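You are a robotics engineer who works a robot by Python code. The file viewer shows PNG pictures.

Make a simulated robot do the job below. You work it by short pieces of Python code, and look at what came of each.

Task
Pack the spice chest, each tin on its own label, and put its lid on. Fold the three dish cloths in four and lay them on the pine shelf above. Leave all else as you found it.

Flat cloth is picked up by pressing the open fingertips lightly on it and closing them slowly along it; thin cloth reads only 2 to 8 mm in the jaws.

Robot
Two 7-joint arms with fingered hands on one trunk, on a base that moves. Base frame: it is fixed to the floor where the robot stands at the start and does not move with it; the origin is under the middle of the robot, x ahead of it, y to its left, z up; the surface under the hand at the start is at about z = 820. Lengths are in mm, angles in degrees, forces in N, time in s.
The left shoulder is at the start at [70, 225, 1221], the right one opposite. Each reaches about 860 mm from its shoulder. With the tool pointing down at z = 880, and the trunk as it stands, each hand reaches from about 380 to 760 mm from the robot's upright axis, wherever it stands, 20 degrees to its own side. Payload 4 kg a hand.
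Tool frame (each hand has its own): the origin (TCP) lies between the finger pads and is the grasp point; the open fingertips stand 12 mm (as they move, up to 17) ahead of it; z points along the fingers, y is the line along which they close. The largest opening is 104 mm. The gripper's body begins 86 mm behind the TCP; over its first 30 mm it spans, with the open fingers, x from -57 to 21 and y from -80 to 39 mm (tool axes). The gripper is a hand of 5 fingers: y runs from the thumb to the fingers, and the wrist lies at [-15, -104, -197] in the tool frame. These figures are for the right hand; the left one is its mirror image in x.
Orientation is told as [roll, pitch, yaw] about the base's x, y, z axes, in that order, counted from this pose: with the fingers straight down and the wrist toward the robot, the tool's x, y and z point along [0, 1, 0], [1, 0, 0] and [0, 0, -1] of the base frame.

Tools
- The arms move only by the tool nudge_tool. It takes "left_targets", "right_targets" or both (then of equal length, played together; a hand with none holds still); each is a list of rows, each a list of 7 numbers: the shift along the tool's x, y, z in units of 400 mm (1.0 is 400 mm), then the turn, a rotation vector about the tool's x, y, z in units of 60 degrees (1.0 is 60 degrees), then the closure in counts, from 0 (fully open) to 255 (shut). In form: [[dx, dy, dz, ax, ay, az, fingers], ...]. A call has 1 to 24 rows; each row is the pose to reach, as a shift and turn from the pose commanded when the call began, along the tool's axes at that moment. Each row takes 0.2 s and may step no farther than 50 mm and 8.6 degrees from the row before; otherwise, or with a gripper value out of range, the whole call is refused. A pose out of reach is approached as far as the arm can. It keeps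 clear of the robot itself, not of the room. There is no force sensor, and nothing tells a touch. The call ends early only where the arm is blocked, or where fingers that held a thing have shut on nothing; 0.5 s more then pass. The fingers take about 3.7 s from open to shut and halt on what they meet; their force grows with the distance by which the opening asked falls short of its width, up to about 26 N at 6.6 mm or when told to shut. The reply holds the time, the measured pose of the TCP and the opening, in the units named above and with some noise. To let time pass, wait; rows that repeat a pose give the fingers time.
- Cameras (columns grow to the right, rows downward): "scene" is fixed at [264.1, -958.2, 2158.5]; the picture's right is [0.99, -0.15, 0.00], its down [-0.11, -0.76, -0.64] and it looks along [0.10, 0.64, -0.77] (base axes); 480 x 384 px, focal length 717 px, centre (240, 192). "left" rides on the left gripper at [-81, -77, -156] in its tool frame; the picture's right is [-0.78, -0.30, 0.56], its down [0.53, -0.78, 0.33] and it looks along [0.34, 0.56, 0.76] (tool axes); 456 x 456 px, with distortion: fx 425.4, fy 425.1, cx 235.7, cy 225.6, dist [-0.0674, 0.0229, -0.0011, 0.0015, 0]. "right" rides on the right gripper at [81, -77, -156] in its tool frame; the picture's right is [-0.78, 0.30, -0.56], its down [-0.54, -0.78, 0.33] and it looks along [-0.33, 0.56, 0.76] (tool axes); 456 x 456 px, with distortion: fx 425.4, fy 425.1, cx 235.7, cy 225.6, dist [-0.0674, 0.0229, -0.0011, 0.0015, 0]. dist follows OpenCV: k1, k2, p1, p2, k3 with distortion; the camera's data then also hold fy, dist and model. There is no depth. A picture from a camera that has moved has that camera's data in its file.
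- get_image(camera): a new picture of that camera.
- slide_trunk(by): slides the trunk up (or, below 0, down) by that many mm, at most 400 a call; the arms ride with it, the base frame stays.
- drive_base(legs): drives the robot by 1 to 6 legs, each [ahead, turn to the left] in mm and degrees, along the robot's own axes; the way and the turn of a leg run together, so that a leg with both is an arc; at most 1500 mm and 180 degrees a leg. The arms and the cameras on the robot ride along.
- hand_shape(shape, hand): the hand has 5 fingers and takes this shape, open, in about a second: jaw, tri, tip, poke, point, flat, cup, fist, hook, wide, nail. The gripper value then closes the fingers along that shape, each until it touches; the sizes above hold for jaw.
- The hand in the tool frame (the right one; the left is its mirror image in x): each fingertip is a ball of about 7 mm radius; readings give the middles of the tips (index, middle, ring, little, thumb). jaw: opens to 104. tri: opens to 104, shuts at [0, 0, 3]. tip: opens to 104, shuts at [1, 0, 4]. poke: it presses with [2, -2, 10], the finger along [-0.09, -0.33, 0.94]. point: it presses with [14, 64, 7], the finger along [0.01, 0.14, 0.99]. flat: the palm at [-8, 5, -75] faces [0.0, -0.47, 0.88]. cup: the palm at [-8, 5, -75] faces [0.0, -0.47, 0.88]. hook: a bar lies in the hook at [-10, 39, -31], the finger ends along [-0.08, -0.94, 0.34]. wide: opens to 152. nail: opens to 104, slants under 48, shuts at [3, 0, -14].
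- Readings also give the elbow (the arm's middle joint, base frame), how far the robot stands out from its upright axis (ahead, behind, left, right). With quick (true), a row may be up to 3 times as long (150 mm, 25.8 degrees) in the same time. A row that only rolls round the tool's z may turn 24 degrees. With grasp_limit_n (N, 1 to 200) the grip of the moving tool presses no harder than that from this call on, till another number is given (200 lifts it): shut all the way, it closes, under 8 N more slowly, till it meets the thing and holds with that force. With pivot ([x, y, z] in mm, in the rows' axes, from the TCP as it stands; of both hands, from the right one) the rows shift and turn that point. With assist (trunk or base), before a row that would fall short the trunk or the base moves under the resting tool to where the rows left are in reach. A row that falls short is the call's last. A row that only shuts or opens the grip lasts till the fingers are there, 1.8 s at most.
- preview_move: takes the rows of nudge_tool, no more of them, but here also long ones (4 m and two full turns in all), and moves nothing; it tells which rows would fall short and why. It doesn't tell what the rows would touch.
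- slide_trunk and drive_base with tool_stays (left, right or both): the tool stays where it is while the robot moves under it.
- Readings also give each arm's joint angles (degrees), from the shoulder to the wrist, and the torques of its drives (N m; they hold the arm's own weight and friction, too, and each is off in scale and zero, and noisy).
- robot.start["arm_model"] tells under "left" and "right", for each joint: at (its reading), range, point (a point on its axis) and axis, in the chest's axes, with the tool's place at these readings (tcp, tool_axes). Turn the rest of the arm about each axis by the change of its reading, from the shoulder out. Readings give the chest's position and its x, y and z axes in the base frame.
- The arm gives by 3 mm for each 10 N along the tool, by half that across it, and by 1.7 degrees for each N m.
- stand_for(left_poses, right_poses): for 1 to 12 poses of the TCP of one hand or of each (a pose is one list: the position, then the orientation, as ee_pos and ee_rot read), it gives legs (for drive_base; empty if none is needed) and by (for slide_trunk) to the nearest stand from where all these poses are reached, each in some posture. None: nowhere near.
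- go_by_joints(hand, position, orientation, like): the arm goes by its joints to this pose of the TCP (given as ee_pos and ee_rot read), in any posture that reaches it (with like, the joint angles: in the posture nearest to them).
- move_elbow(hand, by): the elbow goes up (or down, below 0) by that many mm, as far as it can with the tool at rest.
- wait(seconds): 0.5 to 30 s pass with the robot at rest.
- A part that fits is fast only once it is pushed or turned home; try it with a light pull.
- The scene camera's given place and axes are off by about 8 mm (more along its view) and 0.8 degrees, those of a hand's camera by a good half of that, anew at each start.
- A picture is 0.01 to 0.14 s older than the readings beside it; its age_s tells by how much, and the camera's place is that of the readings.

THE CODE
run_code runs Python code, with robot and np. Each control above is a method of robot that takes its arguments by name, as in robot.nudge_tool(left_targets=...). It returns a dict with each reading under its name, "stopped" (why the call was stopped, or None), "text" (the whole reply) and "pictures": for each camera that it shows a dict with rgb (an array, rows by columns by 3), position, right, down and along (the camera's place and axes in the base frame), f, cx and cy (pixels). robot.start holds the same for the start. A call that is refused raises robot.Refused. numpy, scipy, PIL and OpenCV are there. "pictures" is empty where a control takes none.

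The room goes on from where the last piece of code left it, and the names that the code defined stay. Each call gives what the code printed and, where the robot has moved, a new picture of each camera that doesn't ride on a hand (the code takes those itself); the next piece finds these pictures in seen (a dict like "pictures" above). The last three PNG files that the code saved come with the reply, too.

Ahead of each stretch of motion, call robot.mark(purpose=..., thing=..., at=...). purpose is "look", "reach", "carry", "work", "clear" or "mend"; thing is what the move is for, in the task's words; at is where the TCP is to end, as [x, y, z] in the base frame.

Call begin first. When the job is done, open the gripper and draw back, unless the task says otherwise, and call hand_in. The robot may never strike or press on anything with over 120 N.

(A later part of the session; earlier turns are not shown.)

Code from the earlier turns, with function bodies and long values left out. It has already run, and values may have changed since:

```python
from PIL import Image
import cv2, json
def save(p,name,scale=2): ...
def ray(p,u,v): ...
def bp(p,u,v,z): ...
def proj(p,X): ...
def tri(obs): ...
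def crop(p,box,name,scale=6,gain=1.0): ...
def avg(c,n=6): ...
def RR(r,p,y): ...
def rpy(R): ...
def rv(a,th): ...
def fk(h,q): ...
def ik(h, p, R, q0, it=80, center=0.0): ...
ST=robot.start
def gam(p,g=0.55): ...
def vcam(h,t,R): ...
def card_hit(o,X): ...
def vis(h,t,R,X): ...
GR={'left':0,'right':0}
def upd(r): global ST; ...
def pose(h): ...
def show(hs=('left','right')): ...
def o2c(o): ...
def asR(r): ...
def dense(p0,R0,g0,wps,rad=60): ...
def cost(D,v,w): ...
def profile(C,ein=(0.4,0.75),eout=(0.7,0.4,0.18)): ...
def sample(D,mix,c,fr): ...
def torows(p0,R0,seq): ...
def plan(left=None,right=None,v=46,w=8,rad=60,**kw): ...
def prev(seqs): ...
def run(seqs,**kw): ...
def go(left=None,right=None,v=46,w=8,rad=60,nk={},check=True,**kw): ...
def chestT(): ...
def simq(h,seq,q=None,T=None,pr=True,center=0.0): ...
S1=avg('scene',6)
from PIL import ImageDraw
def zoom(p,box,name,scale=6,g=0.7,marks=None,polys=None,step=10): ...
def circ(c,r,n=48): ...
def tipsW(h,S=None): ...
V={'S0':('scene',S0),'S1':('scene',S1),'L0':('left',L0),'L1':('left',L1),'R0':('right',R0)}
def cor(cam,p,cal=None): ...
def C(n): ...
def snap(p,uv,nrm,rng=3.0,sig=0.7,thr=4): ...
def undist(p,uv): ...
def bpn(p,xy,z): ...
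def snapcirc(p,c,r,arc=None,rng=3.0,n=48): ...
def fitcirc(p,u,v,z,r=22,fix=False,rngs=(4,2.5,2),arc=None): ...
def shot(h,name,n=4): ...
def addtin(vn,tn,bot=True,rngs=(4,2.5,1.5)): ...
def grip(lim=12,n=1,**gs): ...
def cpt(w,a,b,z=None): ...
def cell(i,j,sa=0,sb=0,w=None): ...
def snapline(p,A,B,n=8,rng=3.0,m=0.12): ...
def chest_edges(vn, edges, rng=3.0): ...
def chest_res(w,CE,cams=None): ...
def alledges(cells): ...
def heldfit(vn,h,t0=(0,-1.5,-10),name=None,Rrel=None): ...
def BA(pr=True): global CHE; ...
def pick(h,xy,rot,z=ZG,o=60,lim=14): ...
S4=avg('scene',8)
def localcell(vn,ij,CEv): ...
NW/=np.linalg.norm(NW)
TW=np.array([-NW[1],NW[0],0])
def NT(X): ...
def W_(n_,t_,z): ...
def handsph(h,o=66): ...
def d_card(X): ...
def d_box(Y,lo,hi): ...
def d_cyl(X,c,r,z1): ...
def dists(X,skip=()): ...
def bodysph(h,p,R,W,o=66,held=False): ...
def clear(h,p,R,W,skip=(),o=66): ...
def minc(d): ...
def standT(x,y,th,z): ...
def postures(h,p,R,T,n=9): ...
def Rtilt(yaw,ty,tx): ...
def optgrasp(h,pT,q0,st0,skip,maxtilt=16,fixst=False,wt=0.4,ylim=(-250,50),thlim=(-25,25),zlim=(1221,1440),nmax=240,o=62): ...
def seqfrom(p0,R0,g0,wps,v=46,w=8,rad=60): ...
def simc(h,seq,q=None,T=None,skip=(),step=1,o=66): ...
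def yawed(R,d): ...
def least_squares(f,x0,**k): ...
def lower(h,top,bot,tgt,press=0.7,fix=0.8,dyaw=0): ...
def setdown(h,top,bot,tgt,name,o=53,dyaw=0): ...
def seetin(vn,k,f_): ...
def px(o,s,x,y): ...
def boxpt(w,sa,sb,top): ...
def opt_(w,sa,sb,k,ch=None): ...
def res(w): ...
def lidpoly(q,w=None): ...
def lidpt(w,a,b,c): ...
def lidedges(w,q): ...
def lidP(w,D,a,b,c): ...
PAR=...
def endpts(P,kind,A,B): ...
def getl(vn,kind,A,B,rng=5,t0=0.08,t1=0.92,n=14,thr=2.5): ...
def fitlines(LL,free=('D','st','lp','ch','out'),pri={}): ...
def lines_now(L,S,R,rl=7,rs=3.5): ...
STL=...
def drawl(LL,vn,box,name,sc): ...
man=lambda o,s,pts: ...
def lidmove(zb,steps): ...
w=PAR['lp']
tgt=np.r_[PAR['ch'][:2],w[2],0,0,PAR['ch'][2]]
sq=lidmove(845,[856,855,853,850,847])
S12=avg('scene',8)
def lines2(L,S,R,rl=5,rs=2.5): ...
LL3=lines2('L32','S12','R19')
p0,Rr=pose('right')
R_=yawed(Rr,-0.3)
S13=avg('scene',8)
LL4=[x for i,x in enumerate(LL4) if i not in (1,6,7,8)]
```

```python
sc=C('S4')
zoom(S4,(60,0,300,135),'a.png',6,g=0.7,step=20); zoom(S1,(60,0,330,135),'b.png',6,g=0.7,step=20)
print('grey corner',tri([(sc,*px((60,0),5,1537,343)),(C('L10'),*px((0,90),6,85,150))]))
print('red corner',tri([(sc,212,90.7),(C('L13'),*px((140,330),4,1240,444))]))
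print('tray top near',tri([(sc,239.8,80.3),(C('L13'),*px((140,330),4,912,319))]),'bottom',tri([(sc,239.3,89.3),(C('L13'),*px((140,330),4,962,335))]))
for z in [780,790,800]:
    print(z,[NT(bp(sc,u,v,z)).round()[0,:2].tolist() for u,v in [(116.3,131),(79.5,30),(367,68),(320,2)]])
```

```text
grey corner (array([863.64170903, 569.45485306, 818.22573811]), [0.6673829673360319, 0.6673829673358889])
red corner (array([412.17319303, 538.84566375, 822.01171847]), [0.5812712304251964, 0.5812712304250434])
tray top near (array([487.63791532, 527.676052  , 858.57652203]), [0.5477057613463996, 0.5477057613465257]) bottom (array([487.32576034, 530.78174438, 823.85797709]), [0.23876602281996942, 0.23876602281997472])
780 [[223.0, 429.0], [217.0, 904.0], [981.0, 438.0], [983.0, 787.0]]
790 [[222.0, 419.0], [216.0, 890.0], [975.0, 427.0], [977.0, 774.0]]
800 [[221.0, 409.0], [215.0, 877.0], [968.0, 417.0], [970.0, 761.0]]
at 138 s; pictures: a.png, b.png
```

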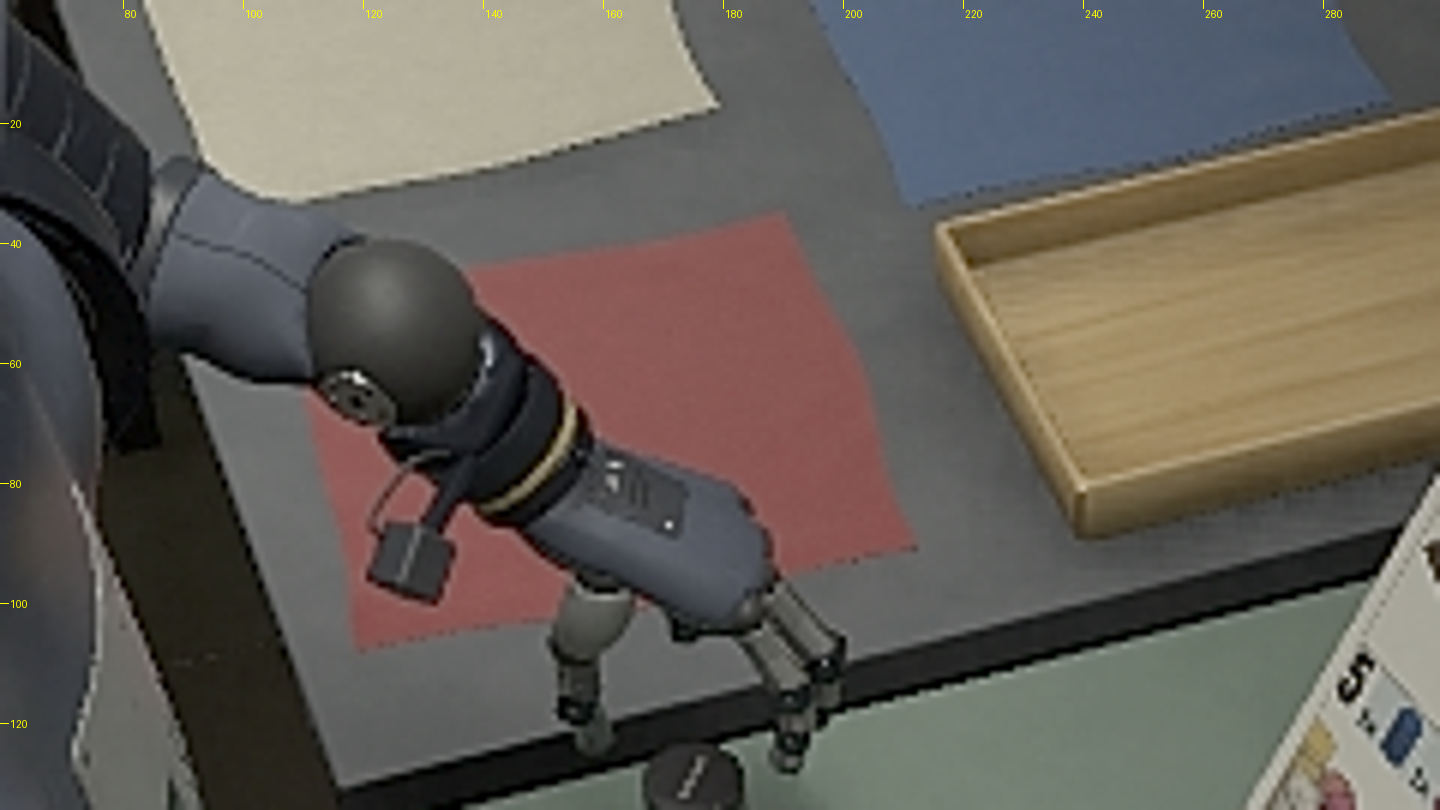

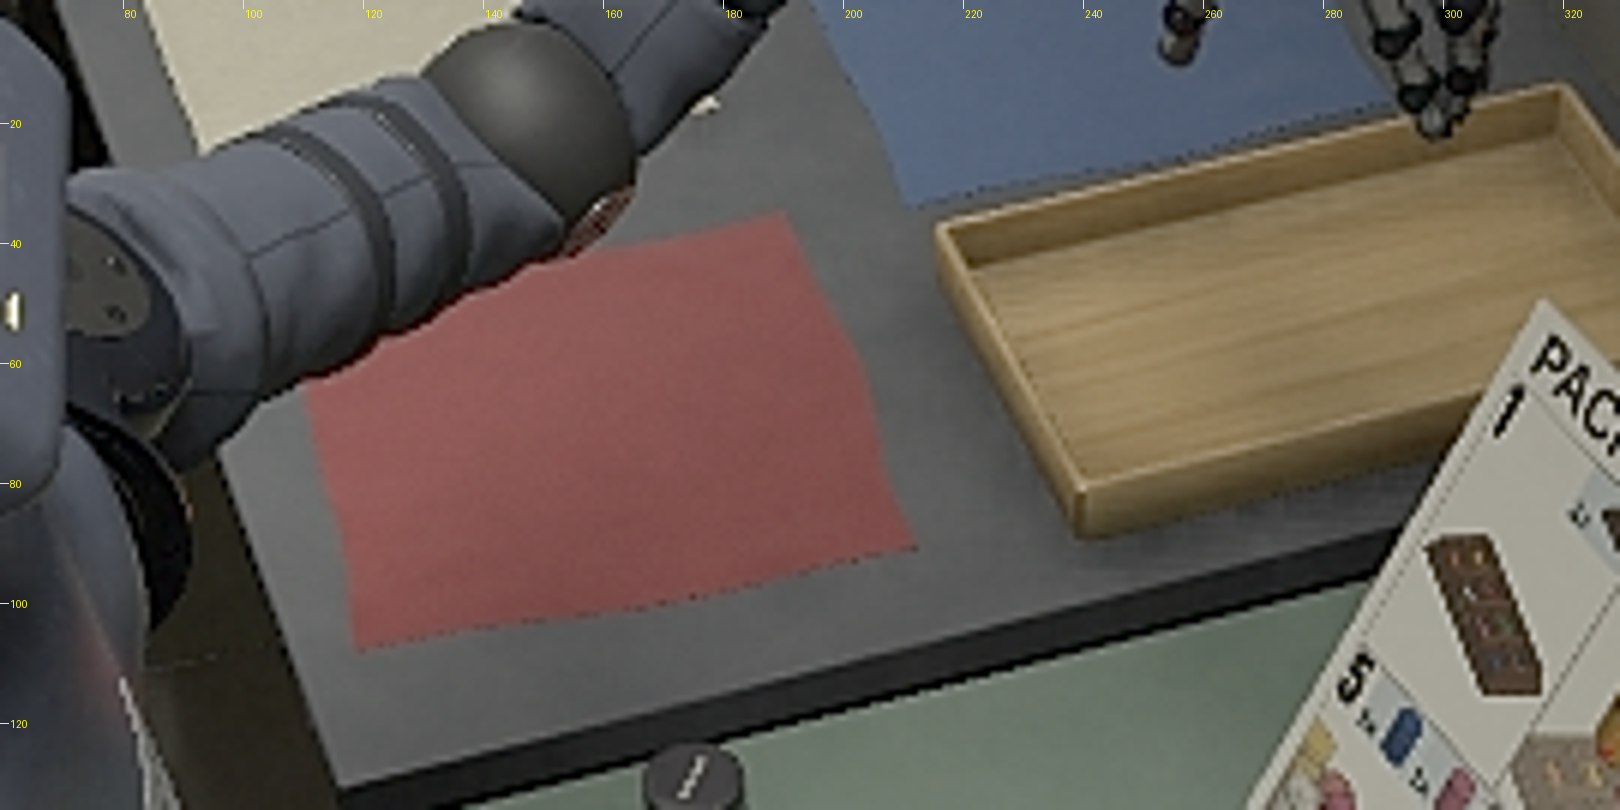

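```python
ZC=822.
def nt(X): return NT(X)[0,:2]
RED=np.array([bp(sc,u,v,ZC) for u,v in [(118.3,107.8),(212,90.7),(189.9,34.5),(103.3,49.5)]]); print('red',NT(RED).round(),[np.linalg.norm(RED[i]-RED[i-1]).round() for i in range(4)])
print('cream',[nt(bp(sc,u,v,ZC)).round() for u,v in [(95.5,36),(179,16.6),(83,0),(171,0)]])
print('blue',[nt(bp(sc,u,v,ZC)).round() for u,v in [(211,34),(291,16),(194,0),(282,0)]])
print('tray',[nt(bp(sc,u,v,858)).round() for u,v in [(239.8,80.3),(215,37),(320.5,13.8),(350.5,54)]])
print('legs',nt(bp(sc,85,74,0)),nt(bp(sc,76,75,0)),nt(bp(sc,153,289,0)),nt(bp(sc,160,313,0)))
HW=np.degrees(np.arctan2(NW[1],NW[0])); print(HW)
def standNT(n_,t_,z=1300,dth=0): p=W_(n_,t_,0); return standT(p[0],p[1],HW+dth,z)
def RN(r,p,y): return yawed(RR(r,p,y),HW)
TC=standNT(-100,740,1300)
for h,n_,t_,y in [('left',280,690,-45),('right',280,490,45),('left',490,690,-45),('right',490,490,45),('left',280,1020,-45),('right',280,820,45),('left',490,1020,-45),('right',490,820,45),('right',445,480,90),('right',445,700,90),('left',445,1030,-90),('left',445,810,-90)]:
    ps=postures(h,W_(n_,t_,832),RN(0,0,y),TC,4); print(h,n_,t_,y,[(q.round().astype(int).tolist(),int(W[3][2])) for q,W in ps][1:3])
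Gr=RED; Gc=np.array([W_(a,b,ZC) for a in (255,510) for b in (790,1050)]); Gb=np.array([W_(a,b,ZC) for a in (575,830) for b in (700,960)])
for h,sg in [('left',1),('right',-1)]:
  for (x,y,z,pit,yaw) in [(400,190,1080,0,35),(400,150,1150,0,35),(380,150,1150,10,45),(400,150,1200,10,45),(380,120,1200,10,40),(400,200,1200,10,55)]:
    t=TC[0]*[1,1,0]+TC[1]@[x,sg*y,z]; R=RN(0,pit,-sg*yaw); print(h,(x,y,z,pit,yaw),vis(h,t,R,Gr).astype(int),vis(h,t,R,Gc).astype(int),vis(h,t,R,Gb).astype(int))
```

```text
red [[244. 471. 822.]
 [506. 452. 822.]
 [521. 713. 822.]
 [261. 731. 822.]] [np.float64(260.0), np.float64(262.0), np.float64(262.0), np.float64(261.0)]
cream [array([253., 801.]), array([516., 809.]), array([254., 995.]), array([516., 901.])]
blue [array([582., 694.]), array([842., 696.]), array([585., 877.]), array([847., 783.])]
tray [array([579., 427.]), array([575., 631.]), array([909., 631.]), array([913., 428.])]
legs [ 255.63809519 1642.68913943] [ 215.35182187 1649.67135186] [246.48532214 413.86029818] [243.79413786 311.315522  ]
10.837910446201164
left 280 690 -45 [([9, 12, -51, 107, 9, -66, 10], 980), ([39, 24, -87, 107, 15, -59, 46], 1061)]
right 280 490 45 [([-15, 40, -8, 114, 53, -56, -29], 1049), ([31, 71, -76, 114, 43, -24, 13], 1192)]
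left 490 690 -45 [([37, 2, -45, 64, 31, -54, -8], 1043), ([55, 11, -81, 64, 49, -40, 14], 1112)]
right 490 490 45 [([27, 29, -23, 72, 59, -60, -41], 1048), ([47, 45, -69, 72, 84, -37, -31], 1136)]
left 280 1020 -45 [([-17, 41, -4, 112, 58, -56, -35], 1056), ([31, 74, -77, 112, 53, -20, 4], 1208)]
right 280 820 45 [([11, 9, -55, 104, 7, -66, 13], 980), ([41, 19, -88, 104, 15, -60, 48], 1058)]
left 490 1020 -45 [([27, 31, -22, 69, 62, -61, -46], 1053), ([46, 46, -67, 69, 89, -39, -38], 1139)]
right 490 820 45 [([38, -2, -47, 60, 29, -52, -6], 1050), ([55, 6, -82, 60, 48, -40, 16], 1113)]
right 445 480 90 [([35, 30, -28, 59, 76, -83, -89], 1072), ([48, 40, -63, 59, 104, -67, -89], 1131)]
right 445 700 90 [([38, 12, -41, 63, 66, -72, -67], 1054), ([52, 21, -73, 63, 91, -55, -64], 1111)]
left 445 1030 -90 [([36, 31, -26, 56, 77, -84, -93], 1078), ([48, 41, -62, 56, 105, -69, -93], 1135)]
left 445 810 -90 [([37, 15, -40, 65, 68, -73, -69], 1054), ([51, 25, -71, 65, 93, -57, -66], 1113)]
left (400, 190, 1080, 0, 35) [0 0 1 0] [0 0 1 0] [1 1 1 0]
left (400, 150, 1150, 0, 35) [0 0 1 0] [0 0 1 0] [1 1 1 0]
left (380, 150, 1150, 10, 45) [0 0 1 1] [1 0 1 0] [1 0 1 0]
left (400, 150, 1200, 10, 45) [0 0 1 0] [0 0 1 0] [1 0 1 0]
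left (380, 120, 1200, 10, 40) [0 0 1 1] [1 0 1 0] [1 0 1 0]
left (400, 200, 1200, 10, 55) [0 0 1 1] [1 1 1 0] [1 1 0 0]
right (400, 190, 1080, 0, 35) [0 0 1 0] [0 0 1 0] [1 0 1 0]
right (400, 150, 1150, 0, 35) [0 0 1 0] [0 0 1 0] [1 1 0 1]
right (380, 150, 1150, 10, 45) [1 0 1 1] [1 0 1 0] [0 1 0 1]
right (400, 150, 1200, 10, 45) [1 0 1 1] [0 0 1 0] [0 1 0 1]
right (380, 120, 1200, 10, 40) [1 0 1 1] [1 0 1 0] [0 1 0 1]
right (400, 200, 1200, 10, 55) [1 0 1 1] [1 0 1 0] [0 1 0 1]
at 138 s; pictures: none, as the robot has not moved
```

```python
p0,Rr=pose('right'); c0,A0=chestT(); b0=c0*[1,1,0]
Lw=[(b0+[400,190,1150],[0,6,-45],o2c(45))]
Rw=[(p0+[3,-5,45],[0,-3,-12],None,25),(b0+[410,-150,1060],[0,0,20],o2c(45)),(b0+[400,-190,1150],[0,6,45],o2c(45))]
s=plan(left=Lw,right=Rw); t=prev(s); print(t); o=simq('right',s['right'][::3]); o=simq('left',s['left'][::4])
if 'every row' in t:
    robot.mark(purpose='clear',thing='lid of the spice chest',at=[400,-190,1150])
    run(s); show()
    S14=avg('scene',6); V['S14']=('scene',S14); shot('left','L34'); shot('right','R21')
    zoom(S14,(180,150,330,330),'a.png',5,g=0.7)
    robot.mark(purpose='reach',thing='dish cloths',at=W_(300,740,1150).round().tolist())
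    upd(robot.drive_base(legs=[[-160,HW+90],[828,0],[0,-90]])); show()
    print(nt(np.array(ST['chest position'])))
    shot('left','L35'); shot('right','R22')
    zoom(V['L35'][1],(0,0,456,456),'b.png',2,step=50); zoom(V['R22'][1],(0,0,456,456),'c.png',2,step=50)
```

```text
every row is in reach
[414. -42. 932.] [  0.  -2. -16.] q [  55.   24.  -91.  121.   17. -106.  106.] elb [ 320. -337. 1120.] wr [ 303.  -27. 1125.] 0.0
[ 412.  -99. 1012.] [-0. -1.  5.] q [ 66.  43. -87. 137.  29. -92.  86.] elb [ 300. -433. 1196.] wr [ 304. -122. 1207.] 0.0
[ 405. -160. 1088.] [-0.  2. 28.] q [ 78.  64. -80. 140.  60. -70.  51.] elb [ 226. -512. 1271.] wr [ 325. -218. 1289.] 0.0
[ 399. -186. 1145.] [-0.  6. 44.] q [ 87.  69. -75. 134.  86. -70.  23.] elb [ 203. -524. 1298.] wr [ 348. -255. 1352.] 0.0
[ 409.  215. 1006.] [ -3. -13. -78.] q [  85.   75. -109.  114.  131.  -39.  -68.] elb [ 174.  540. 1285.] wr [ 404.  363. 1173.] 0.0
[ 404.  204. 1073.] [ -3.  -4. -63.] q [ 103.   77. -112.  127.  102.  -42.  -19.] elb [ 163.  544. 1313.] wr [ 373.  321. 1262.] 0.0
[ 399.  194. 1140.] [ -1.   5. -47.] q [ 115.   71. -108.  133.   92.  -58.   17.] elb [ 186.  533. 1347.] wr [ 352.  270. 1345.] 0.0
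left [398.0, 192.1, 1149.6] [-0.1, 5.9, -45.2] open 45.9 q [113, 70, -102, 134, 91, -62, 20] elb [192.0, 530.0, 1346.0]
right [397.3, -188.1, 1150.8] [-0.1, 6.1, 44.9] open 45.4 q [86, 69, -72, 134, 88, -72, 21] elb [204.0, -524.0, 1295.0]
base [-2.0, 1.3, 0.1] chest [-1.7, 1.9, 1299.5] t 140.4
left [122.8, 966.7, 1149.5] [-0.2, 5.9, -35.3] open 45.9 q [112, 70, -102, 134, 92, -62, 20] elb [-139.0, 1263.0, 1346.0]
right [188.1, 591.8, 1150.6] [-0.1, 6.1, 54.8] open 45.4 q [86, 69, -72, 134, 88, -72, 21] elb [56.0, 227.0, 1295.0]
base [-237.2, 707.8, 9.8] chest [-238.1, 709.4, 1299.5] t 152.9
[-100.46367836  741.51670199]
at 153 s; pictures: scene, a.png, b.png, c.png
```

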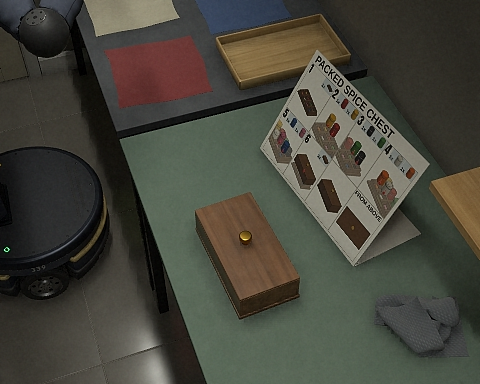

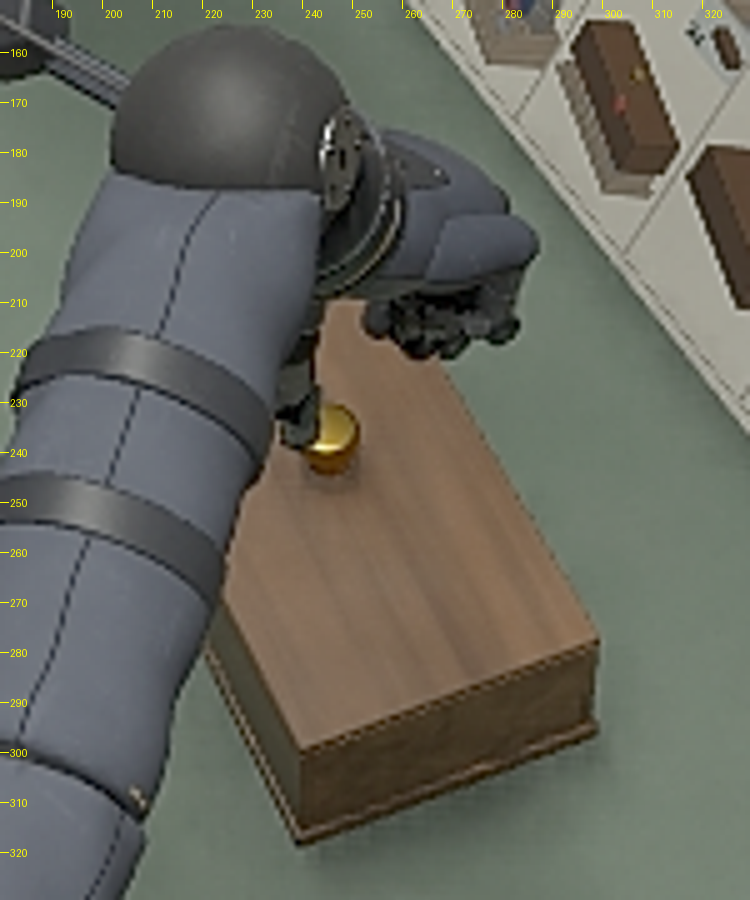

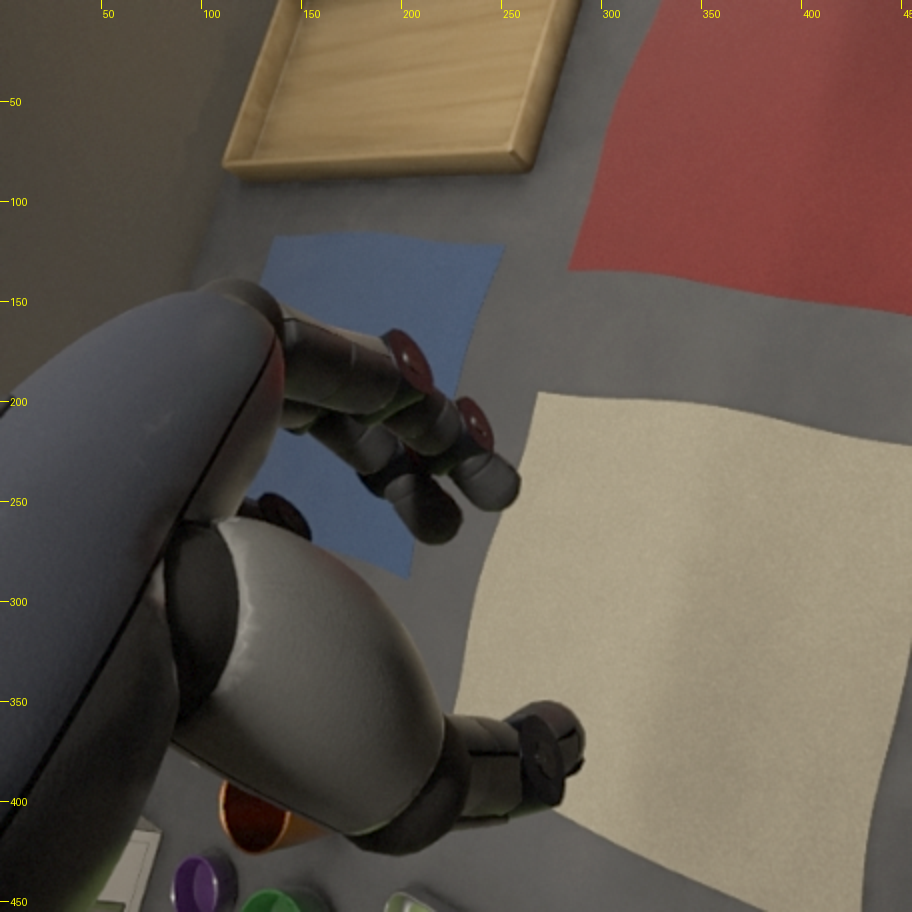

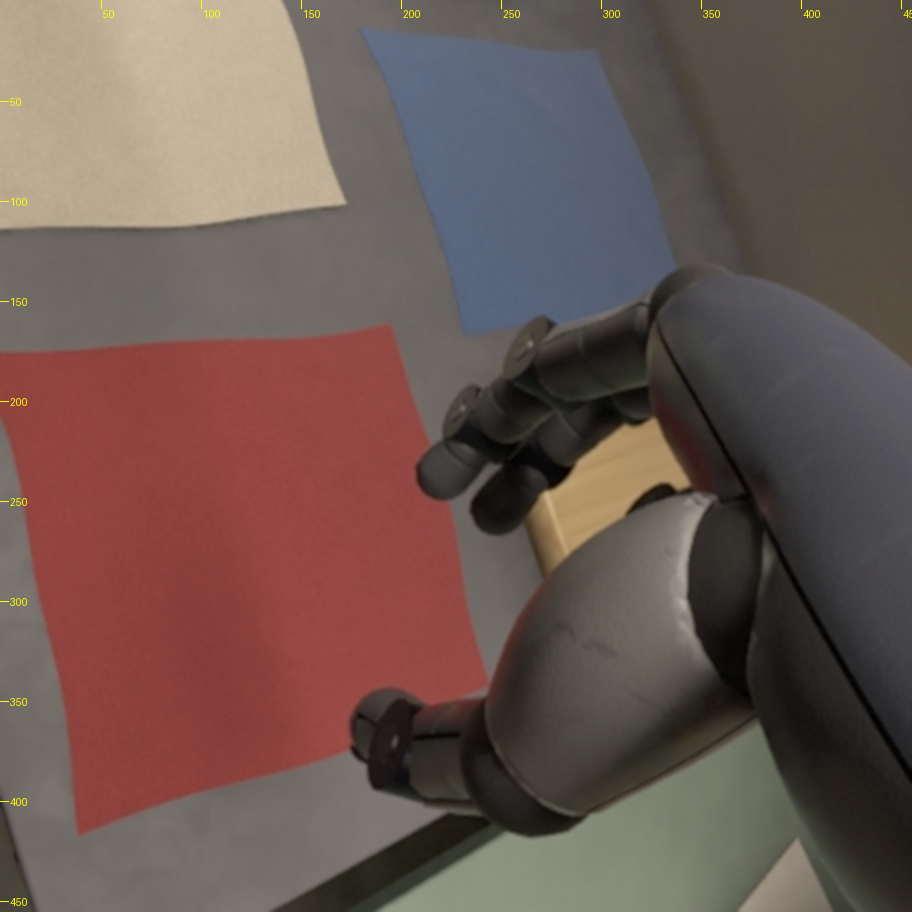

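```python
def ortho(vn,nr,tr,z=822,sc=2,g=0.7):
    p=C(vn); ns=np.arange(nr[1],nr[0],-1/sc); ts=np.arange(tr[1],tr[0],-1/sc); T_,N_=np.meshgrid(ts,ns)
    X=N_.reshape(-1,1)*NW+T_.reshape(-1,1)*TW+[0,0,z]; d=X-p['position']; zc=d@p['along']; bad=(zc<10)|(np.hypot(d@p['right'],d@p['down'])>0.95*zc); uv=proj(p,X); uv[bad]=-10
    return cv2.remap(gam(V[vn][1],g)['rgb'],uv[:,0].reshape(N_.shape).astype(np.float32),uv[:,1].reshape(N_.shape).astype(np.float32),cv2.INTER_CUBIC)
def orthos(vns,nr,tr,name,z=822,sc=2,step=50,marks=(),g=0.7):
    ims=[]
    for vn in vns:
        im=Image.fromarray(ortho(vn,nr,tr,z,sc,g)); d=ImageDraw.Draw(im)
        for n_ in range(int(np.ceil(nr[0]/step)*step),int(nr[1]),step):
            for t_ in range(int(np.ceil(tr[0]/step)*step),int(tr[1]),step):
                x,y=(tr[1]-t_)*sc,(nr[1]-n_)*sc; d.line([(x-2,y),(x+2,y)],fill=(255,255,0)); d.line([(x,y-2),(x,y+2)],fill=(255,255,0))
            d.text((2,(nr[1]-n_)*sc-5),str(n_),fill=(255,255,0))
        for t_ in range(int(np.ceil(tr[0]/step)*step),int(tr[1]),step): d.text(((tr[1]-t_)*sc-9,2),str(t_),fill=(255,255,0))
        for n_,t_ in marks:
            x,y=(tr[1]-t_)*sc,(nr[1]-n_)*sc; d.ellipse([x-3,y-3,x+3,y+3],outline=(0,255,255))
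        d.text((30,im.height-12),vn,fill=(255,255,255)); ims.append(np.array(im))
    Image.fromarray(np.hstack(ims)).save(name)
S15=avg('scene',8); V['S15']=('scene',S15)
orthos(['L35','R22'],(200,900),(400,1250),'a.png',sc=1)
cs={'redFL':[('L35',283.8,134.5),('R22',195,161.7),('S15',189.9,34.5)],'creamFR':[('L35',268.3,195.3),('R22',173,101.7),('S15',179,16.6)],'blueNR':[('L35',251.5,122.3),('R22',232,167),('S15',211,34)],'redNR':[('R22',38.5,417.3),('S15',118.3,107.8)],'blueNL':[('L35',204,288.7),('R22',179.5,13)]}
for k,o in cs.items():
    X,e=tri([(C(v),a,b) for v,a,b in o]); print(k,NT(X).round(1),np.round(e,1),[nt(bp(C(v),a,b,822)).round(1).tolist() for v,a,b in o])
print(nt(bp(C('R22'),298,24.5,822)),nt(bp(C('L35'),136.5,117.7,822)))
```

```text
redFL [[518.4 710.7 822.1]] [2.5 0.3 2.8] [[515.5, 710.8], [518.1, 710.6], [521.3, 713.0]]
creamFR [[512.1 802.  825.8]] [2.  0.5 2.4] [[512.1, 801.2], [514.2, 803.3], [515.7, 809.5]]
blueNR [[579.7 694.2 820.4]] [1.8 1.1 2.5] [[576.6, 694.4], [577.4, 694.2], [581.8, 693.9]]
redNR [[243.3 471.6 821.8]] [1. 1.] [[242.3, 471.7], [244.4, 471.5]]
blueNL [[573.1 950.7 823.4]] [1.5 1.5] [[572.2, 950.7], [576.1, 952.5]]
[838.29355917 951.56517857] [836.9934416 693.8677909]
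at 153 s; pictures: a.png
```

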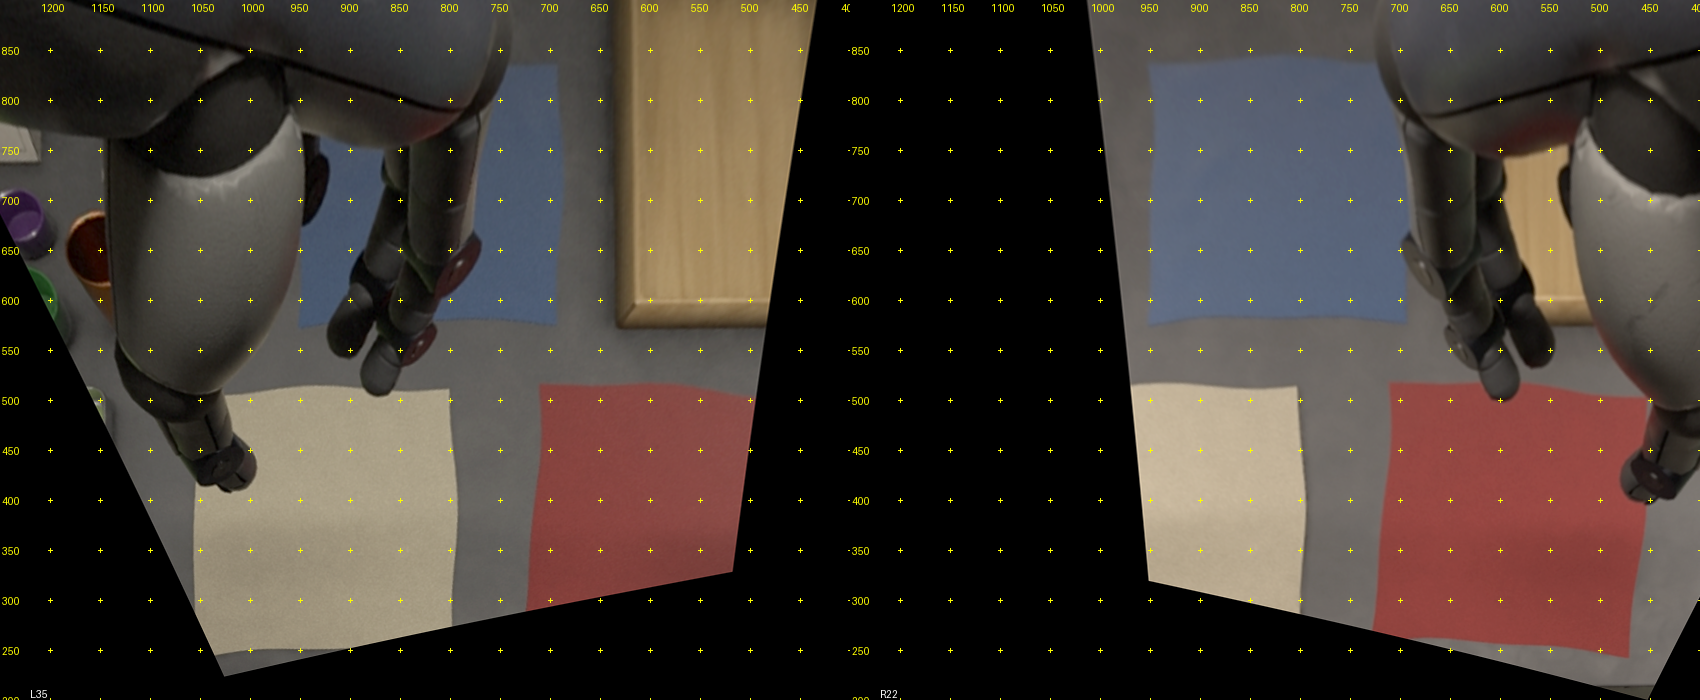

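```python
def P3(a,z): return W_(a[0],a[1],z)
def unit(v): return v/np.linalg.norm(v)
CL={'red':dict(NR=np.array([243,471.5]),FR=np.array([504,452.]),FL=np.array([518,711.]),NL=np.array([259,730.]))}
def cornerposes(c,yaw=45,din=38):
    u=unit(c['FL']+c['FR']-c['NL']-c['NR']); w=np.array([-u[1],u[0]]); a0=np.degrees(np.arctan2(u[1],u[0])); out={}
    for h,k,sg in [('left','NL',-1),('right','NR',1)]:
        d=u*np.cos(np.radians(yaw))+sg*w*np.sin(np.radians(yaw)); th=c[k]+unit(u+sg*w)*10; out[h]=(th+d*(din-10),d,a0+sg*yaw)
    return out,u,w,a0
cp,u_,w_,a0=cornerposes(CL['red']); print(cp)
W={h:[(P3(cp[h][0],900),RN(0,-1.3,cp[h][2]),o2c(42)),(P3(cp[h][0],850),None)] for h in cp}
s=plan(**W); t=prev(s); print(t); o=simq('left',s['left'][::3]); o=simq('right',s['right'][::3])
if 'every row' in t:
    robot.mark(purpose='reach',thing='red dish cloth',at=P3(cp['left'][0],832).round().tolist())
    run(s); show(); print(ST['left_fingertips'],ST['right_fingertips'])
    shot('left','L36'); shot('right','R23')
    def tipmarks(h,z=None):
        T_=tipsW(h)[[0,1,4]]; return T_ if z is None else np.c_[T_[:,:2],[z]*3]
    for vn,h,f_ in [('L36','left','a.png'),('R23','right','b.png')]: zoom(V[vn][1],(0,0,456,456),f_,2,step=50,marks=proj(C(vn),tipmarks(h,822)))
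    orthos(['L36','R23'],(220,420),(440,760),'c.png',sc=2,marks=NT(np.vstack([tipmarks('left'),tipmarks('right')]))[:,:2])
```

```text
{'left': (array([283.81272502, 701.21930027]), array([ 0.65296645, -0.75738684]), np.float64(-49.234365480524836)), 'right': (array([271.78069973, 496.31272502]), array([0.75738684, 0.65296645]), np.float64(40.765634519475164))}
every row is in reach
[ 124.  955. 1136.] [ -0.   6. -35.] q [ 111.   68. -103.  134.   88.  -59.   23.] elb [-128. 1261. 1345.] wr [  64. 1017. 1342.] 0.0
[ 133.  871. 1043.] [ -0.   3. -37.] q [  97.   52. -110.  136.   57.  -51.   49.] elb [ -35. 1224. 1319.] wr [  66.  940. 1245.] 0.0
[143. 780. 942.] [ -0.  -0. -38.] q [  78.   32. -112.  125.   30.  -53.   67.] elb [  42. 1150. 1234.] wr [  70.  856. 1139.] 0.0
[147. 742. 858.] [  0.  -1. -38.] q [  67.   24. -114.  112.   17.  -50.   70.] elb [  47. 1108. 1170.] wr [  71.  821. 1053.] 0.0
[ 187.  589. 1136.] [-0.  6. 55.] q [ 83.  70. -73. 135.  85. -70.  21.] elb [  49.  222. 1291.] wr [ 150.  511. 1343.] 0.0
[ 182.  568. 1039.] [-0.  3. 53.] q [ 69.  77. -81. 137.  67. -53.  20.] elb [   9.  202. 1270.] wr [ 137.  483. 1241.] 0.0
[175. 545. 932.] [-0. -0. 52.] q [ 55.  78. -90. 130.  45. -33.  25.] elb [  -7.  197. 1250.] wr [ 122.  453. 1129.] 0.0
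[174. 539. 857.] [-0. -1. 52.] q [ 45.  73. -92. 120.  28. -24.  35.] elb [   2.  208. 1218.] wr [ 118.  444. 1051.] 0.0
left [147.1, 741.3, 850.0] [-0.2, -1.3, -38.3] open 42.8 q [64, 25, -112, 111, 17, -50, 68] elb [40.0, 1109.0, 1158.0]
right [173.7, 538.0, 849.5] [-0.2, -1.3, 51.8] open 42.6 q [41, 72, -89, 119, 28, -24, 33] elb [1.0, 209.0, 1211.0]
base [-237.2, 707.8, 9.8] chest [-237.9, 708.6, 1300.1] t 155.5
[[-9.0, 28.2, 4.0], [8.7, 28.0, 3.7], [24.9, -6.3, -56.4], [35.8, -7.8, -61.6], [0.4, -30.1, 3.1]] [[7.7, 27.8, 3.9], [-8.8, 28.0, 3.3], [-24.8, -7.2, -54.6], [-36.2, -8.5, -61.2], [0.0, -29.3, 3.7]]
at 156 s; pictures: scene, a.png, b.png, c.png
```

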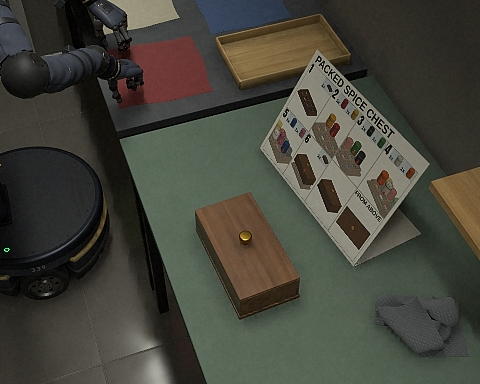

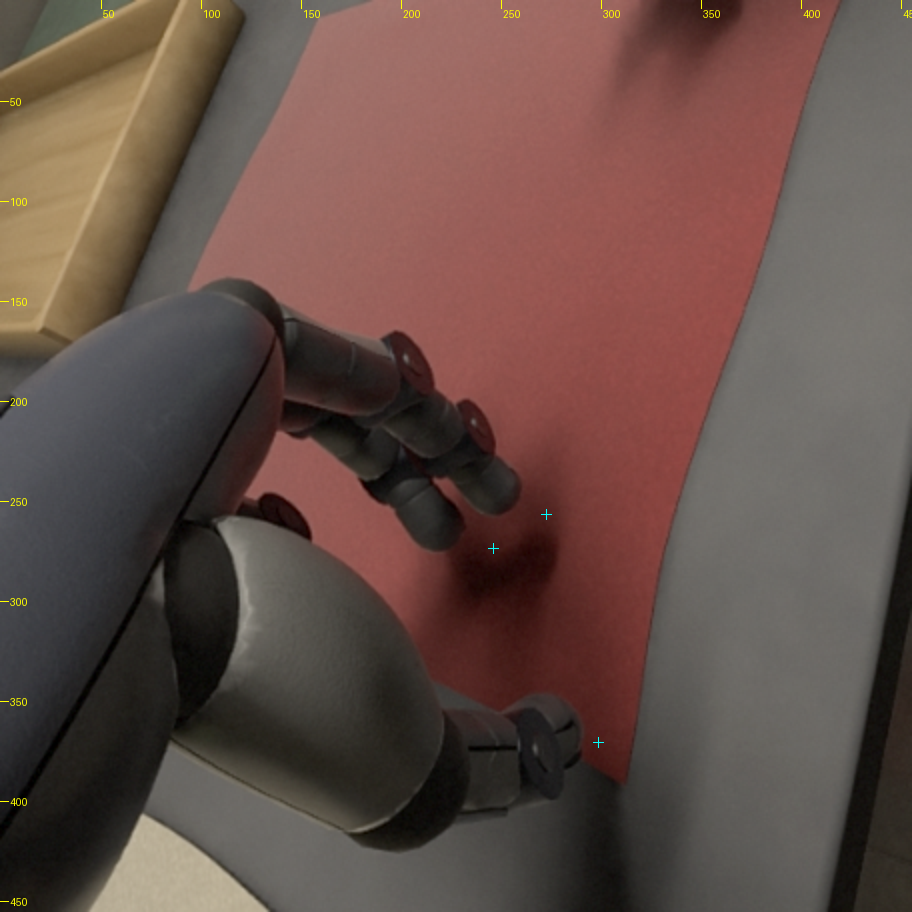

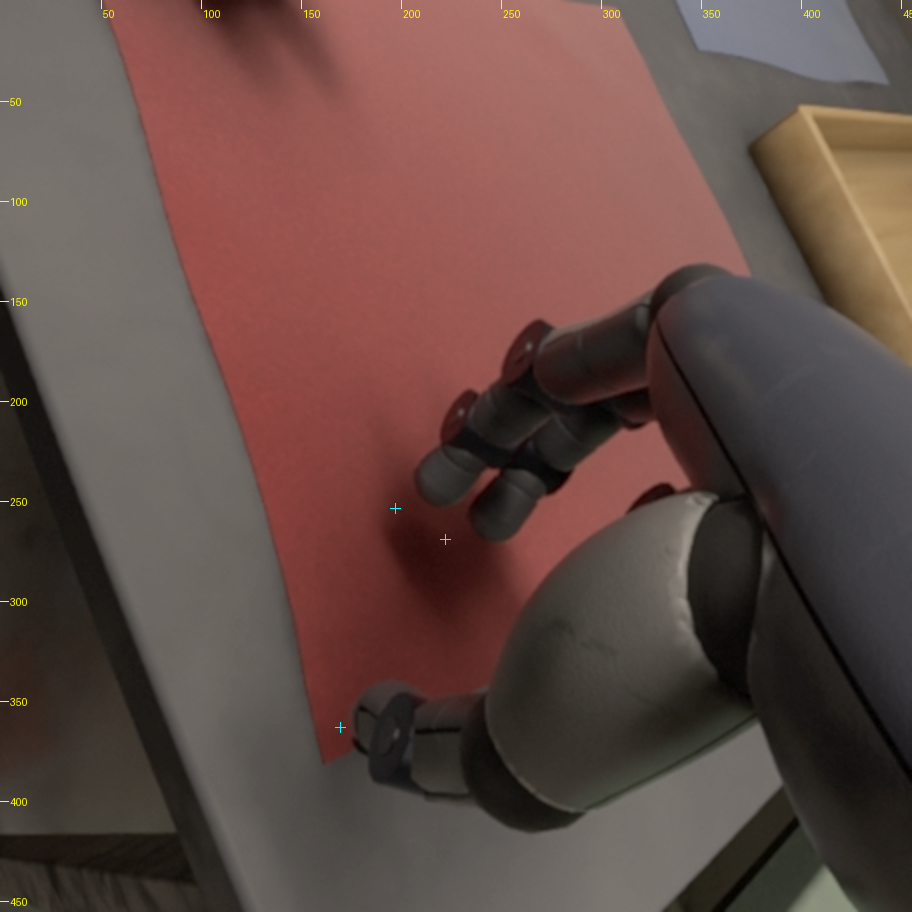

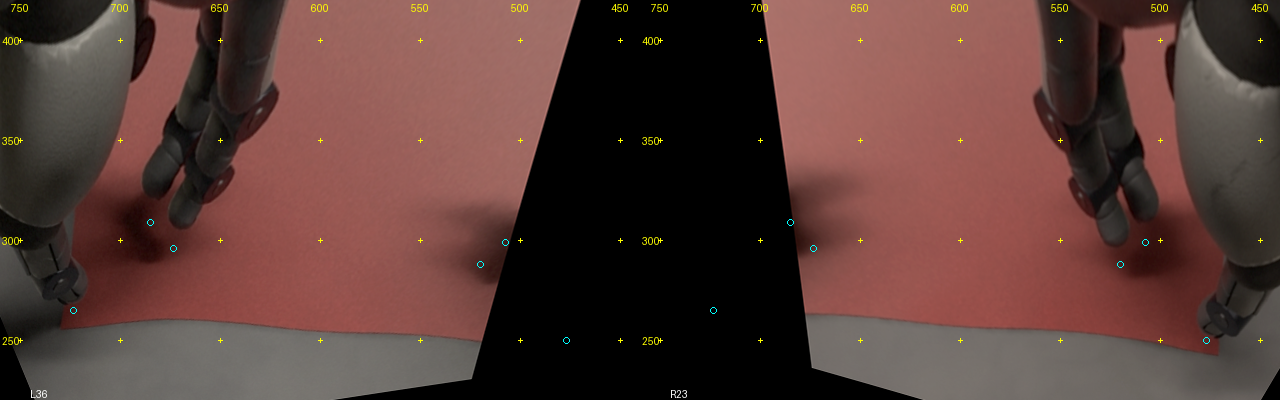

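```python
CL['red'].update(NL=np.array([256.5,729.5]),NR=np.array([242.5,470.7]))
cp,u_,w_,a0=cornerposes(CL['red'])
tq={h:np.array(ST[h+'_joint torques']) for h in cp}
CMD={}
def runabs(seqs,**kw):
    # rows relative to the last commanded pose (for moves in contact)
    r=upd(robot.nudge_tool(**{h+'_targets':torows(*CMD.get(h,pose(h)),s) for h,s in seqs.items()},**kw))
    for h,s in seqs.items(): CMD[h]=(s[-1][0],s[-1][1]); GR[h]=s[-1][2]
    return r
runabs({h:[(P3(cp[h][0],z),RN(0,-0.6,cp[h][2]),GR[h]) for z in (843,837,834,832)] for h in cp})
show(); print(ST['left_fingertips'],ST['right_fingertips']); print({h:(np.array(ST[h+'_joint torques'])-tq[h]).round(1) for h in cp})
def two(nl,nr,box=(150,200,380,420),sc=3,f='a.png',g=0.6):
    a=gam(V[nl][1],g)['rgb'][box[1]:box[3],box[0]:box[2]]; b=gam(V[nr][1],g)['rgb'][box[1]:box[3],max(0,467-box[2]):min(456,467-box[0])]
    im=np.hstack([a,b]); Image.fromarray(im).resize((im.shape[1]*sc,im.shape[0]*sc),Image.BICUBIC).save(f)
shot('left','L37',2); shot('right','R24',2); two('L37','R24')
```

```text
left [144.6, 742.0, 832.5] [0.2, -0.5, -38.3] open 42.8 q [62, 24, -112, 108, 16, -49, 68] elb [37.0, 1104.0, 1147.0]
right [173.5, 538.0, 832.9] [0.0, -0.6, 51.8] open 42.6 q [42, 71, -91, 116, 26, -23, 35] elb [7.0, 214.0, 1204.0]
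base [-237.2, 707.8, 9.8] chest [-238.0, 709.0, 1298.9] t 156.7
[[-9.0, 28.2, 4.0], [8.7, 28.0, 3.7], [24.9, -6.3, -56.4], [35.8, -7.8, -61.6], [0.4, -30.1, 3.1]] [[7.7, 27.8, 3.9], [-8.8, 28.0, 3.3], [-24.8, -7.2, -54.6], [-36.2, -8.5, -61.2], [0.0, -29.3, 3.7]]
{'left': array([-0.1, -0.1, -0.8, -0.2,  0.1, -0.2, -0. ]), 'right': array([ 0.2, -0.4, -0.6, -0.6,  0.1,  0. ,  0. ])}
at 157 s; pictures: scene, a.png
```

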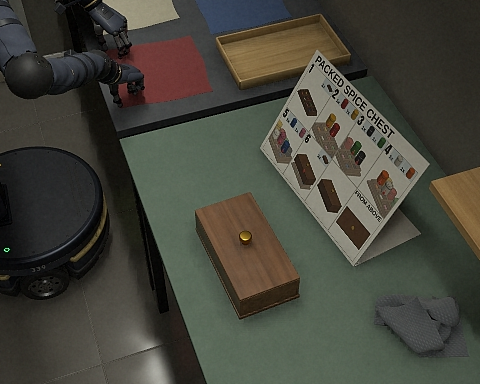

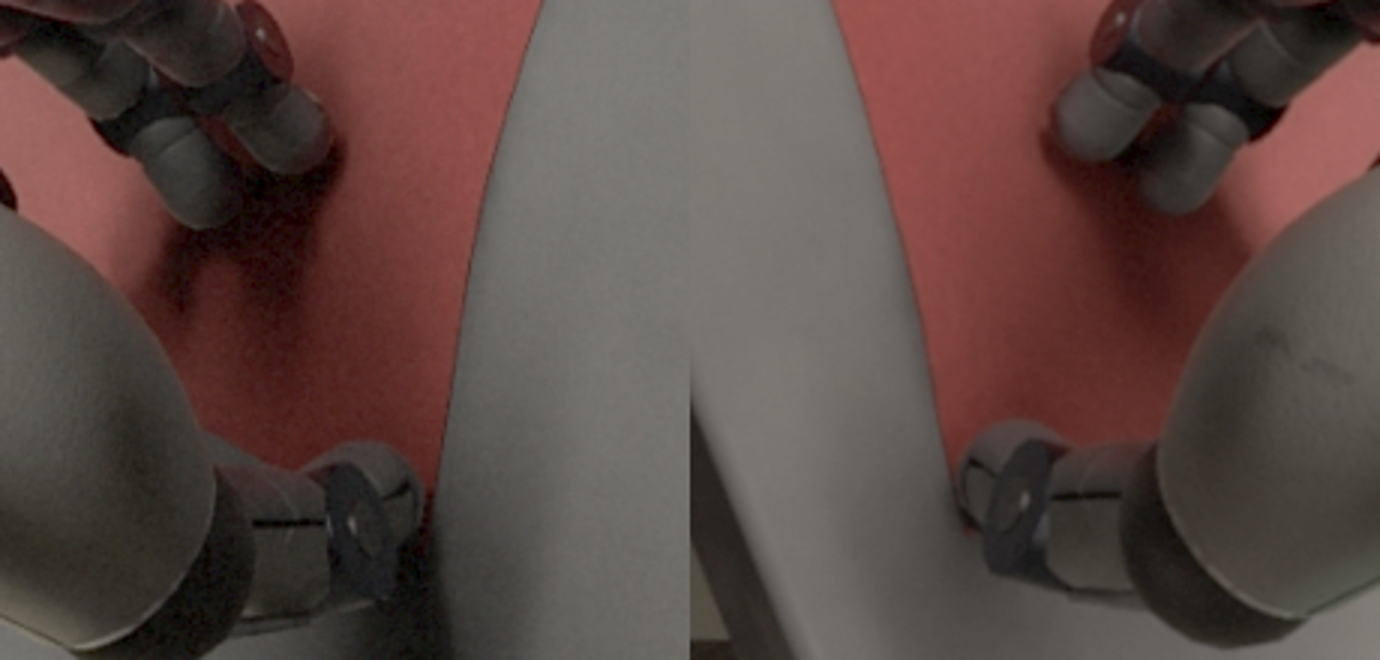

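```python
runabs({h:[(P3(cp[h][0],z),RN(0,-0.6,cp[h][2]),GR[h]) for z in (829.5,)] for h in cp})
show(); print(ST['left_fingertips'],ST['right_fingertips']); print({h:(np.array(ST[h+'_joint torques'])-tq[h]).round(1) for h in cp})
def force(h,dq):
    c,A=chestT(); t,R,pts,axs=fk(h,ST[h+'_joint angles']); J=np.cross(axs,t-pts)/1000; return A@np.linalg.lstsq(J,-dq,rcond=None)[0]
print({h:force(h,np.array(ST[h+'_joint torques'])-tq[h]).round(1) for h in cp})
shot('left','L38',2); shot('right','R25',2); two('L38','R25')
```

```text
left [144.1, 741.5, 832.3] [0.2, -0.4, -38.3] open 42.8 q [62, 24, -112, 108, 16, -49, 68] elb [38.0, 1104.0, 1147.0]
right [173.2, 538.1, 832.5] [-0.1, -0.5, 51.8] open 42.6 q [42, 70, -91, 116, 26, -24, 35] elb [7.0, 215.0, 1203.0]
base [-237.2, 707.8, 9.8] chest [-239.1, 709.0, 1299.1] t 157.3
[[-9.0, 28.2, 4.0], [8.7, 28.0, 3.7], [24.9, -6.3, -56.4], [35.8, -7.8, -61.6], [0.4, -30.1, 3.1]] [[7.7, 27.8, 3.9], [-8.8, 28.0, 3.3], [-24.8, -7.2, -54.6], [-36.2, -8.5, -61.2], [-0.5, -29.6, 3.0]]
{'left': array([-1.2, -0. , -1.9, -1.4,  0.2, -0.4, -0.1]), 'right': array([-0.3, -1.2, -2.3, -0.9,  0.2, -0.4, -0.1])}
{'left': array([-1.3,  1.4,  6.6]), 'right': array([-1.1, -2. ,  6.7])}
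at 157 s; pictures: scene, a.png
```

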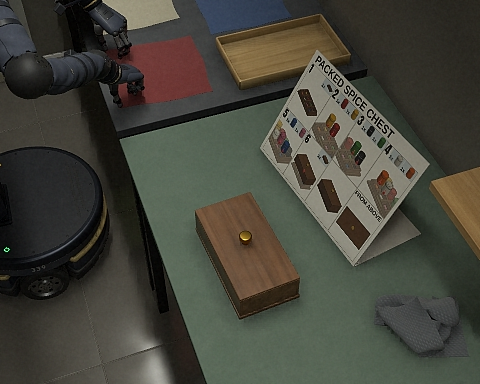

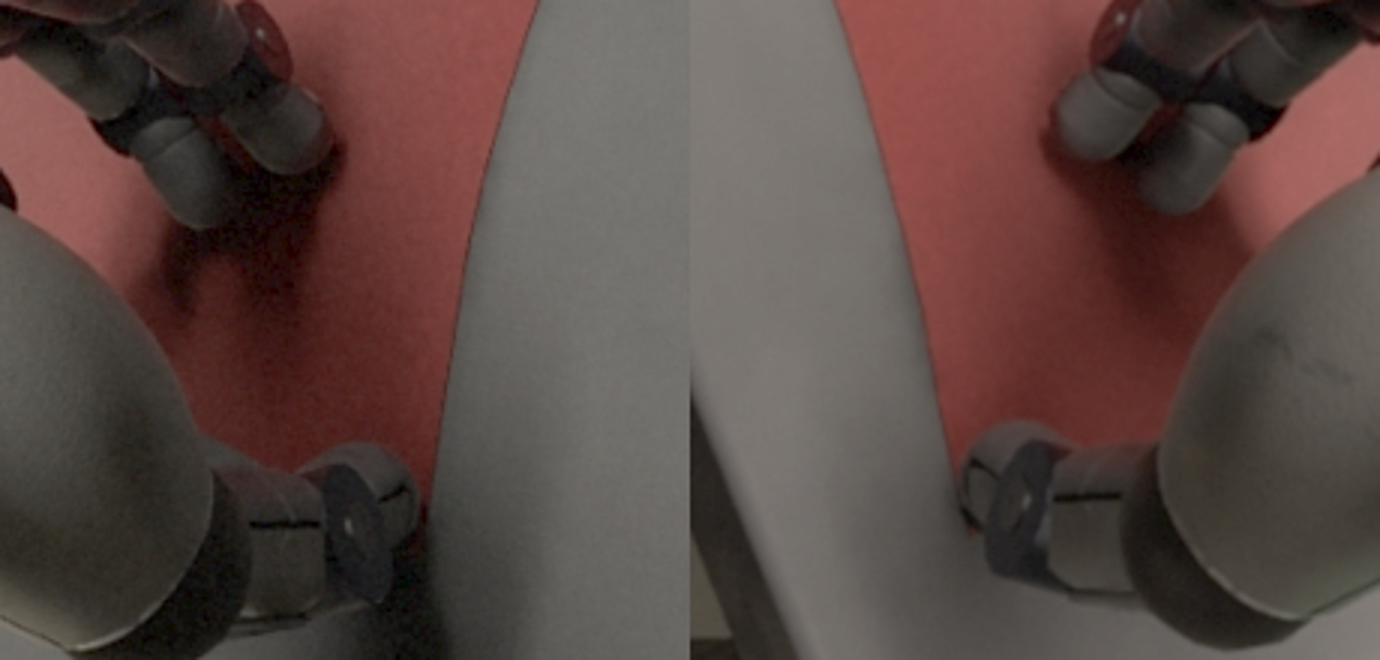

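```python
def pinch(cp,zc=830.8,shift=12,n=10,pit=-0.6):
    seqs={}
    for h,(p,d,yaw) in cp.items():
        g0=GR[h]; seqs[h]=[(P3(p+d*shift*k/n,zc),RN(0,pit,yaw),g0+(255-g0)*k/n) for k in range(1,n+1)]; seqs[h]+=[seqs[h][-1]]*2
    return runabs(seqs,grasp_limit_n=24)
robot.mark(purpose='work',thing='red dish cloth',at=P3(cp['left'][0],831).round().tolist())
pinch(cp); show(); print(ST['left_fingertips'],ST['right_fingertips'])
shot('left','L39',2); shot('right','R26',2); two('L39','R26',box=(130,150,380,420))
```

```text
left [153.5, 733.9, 832.1] [0.2, -0.5, -38.3] open 0.0 q [62, 22, -111, 106, 17, -49, 67] elb [42.0, 1096.0, 1147.0]
right [180.3, 546.8, 831.4] [0.0, -0.5, 51.8] open 0.0 q [43, 69, -91, 115, 27, -25, 35] elb [14.0, 220.0, 1197.0]
base [-237.3, 707.8, 9.8] chest [-238.3, 708.5, 1298.8] t 160.3
[[-9.9, -0.3, 3.9], [9.7, 0.2, 4.0], [22.8, -6.8, -58.8], [35.5, -8.3, -65.8], [-0.1, -3.4, 4.3]] [[9.7, -1.0, 2.3], [-8.7, -3.6, 2.1], [-25.1, -7.5, -57.1], [-35.6, -7.5, -64.2], [1.0, -5.3, 0.7]]
at 160 s; pictures: scene, a.png
```

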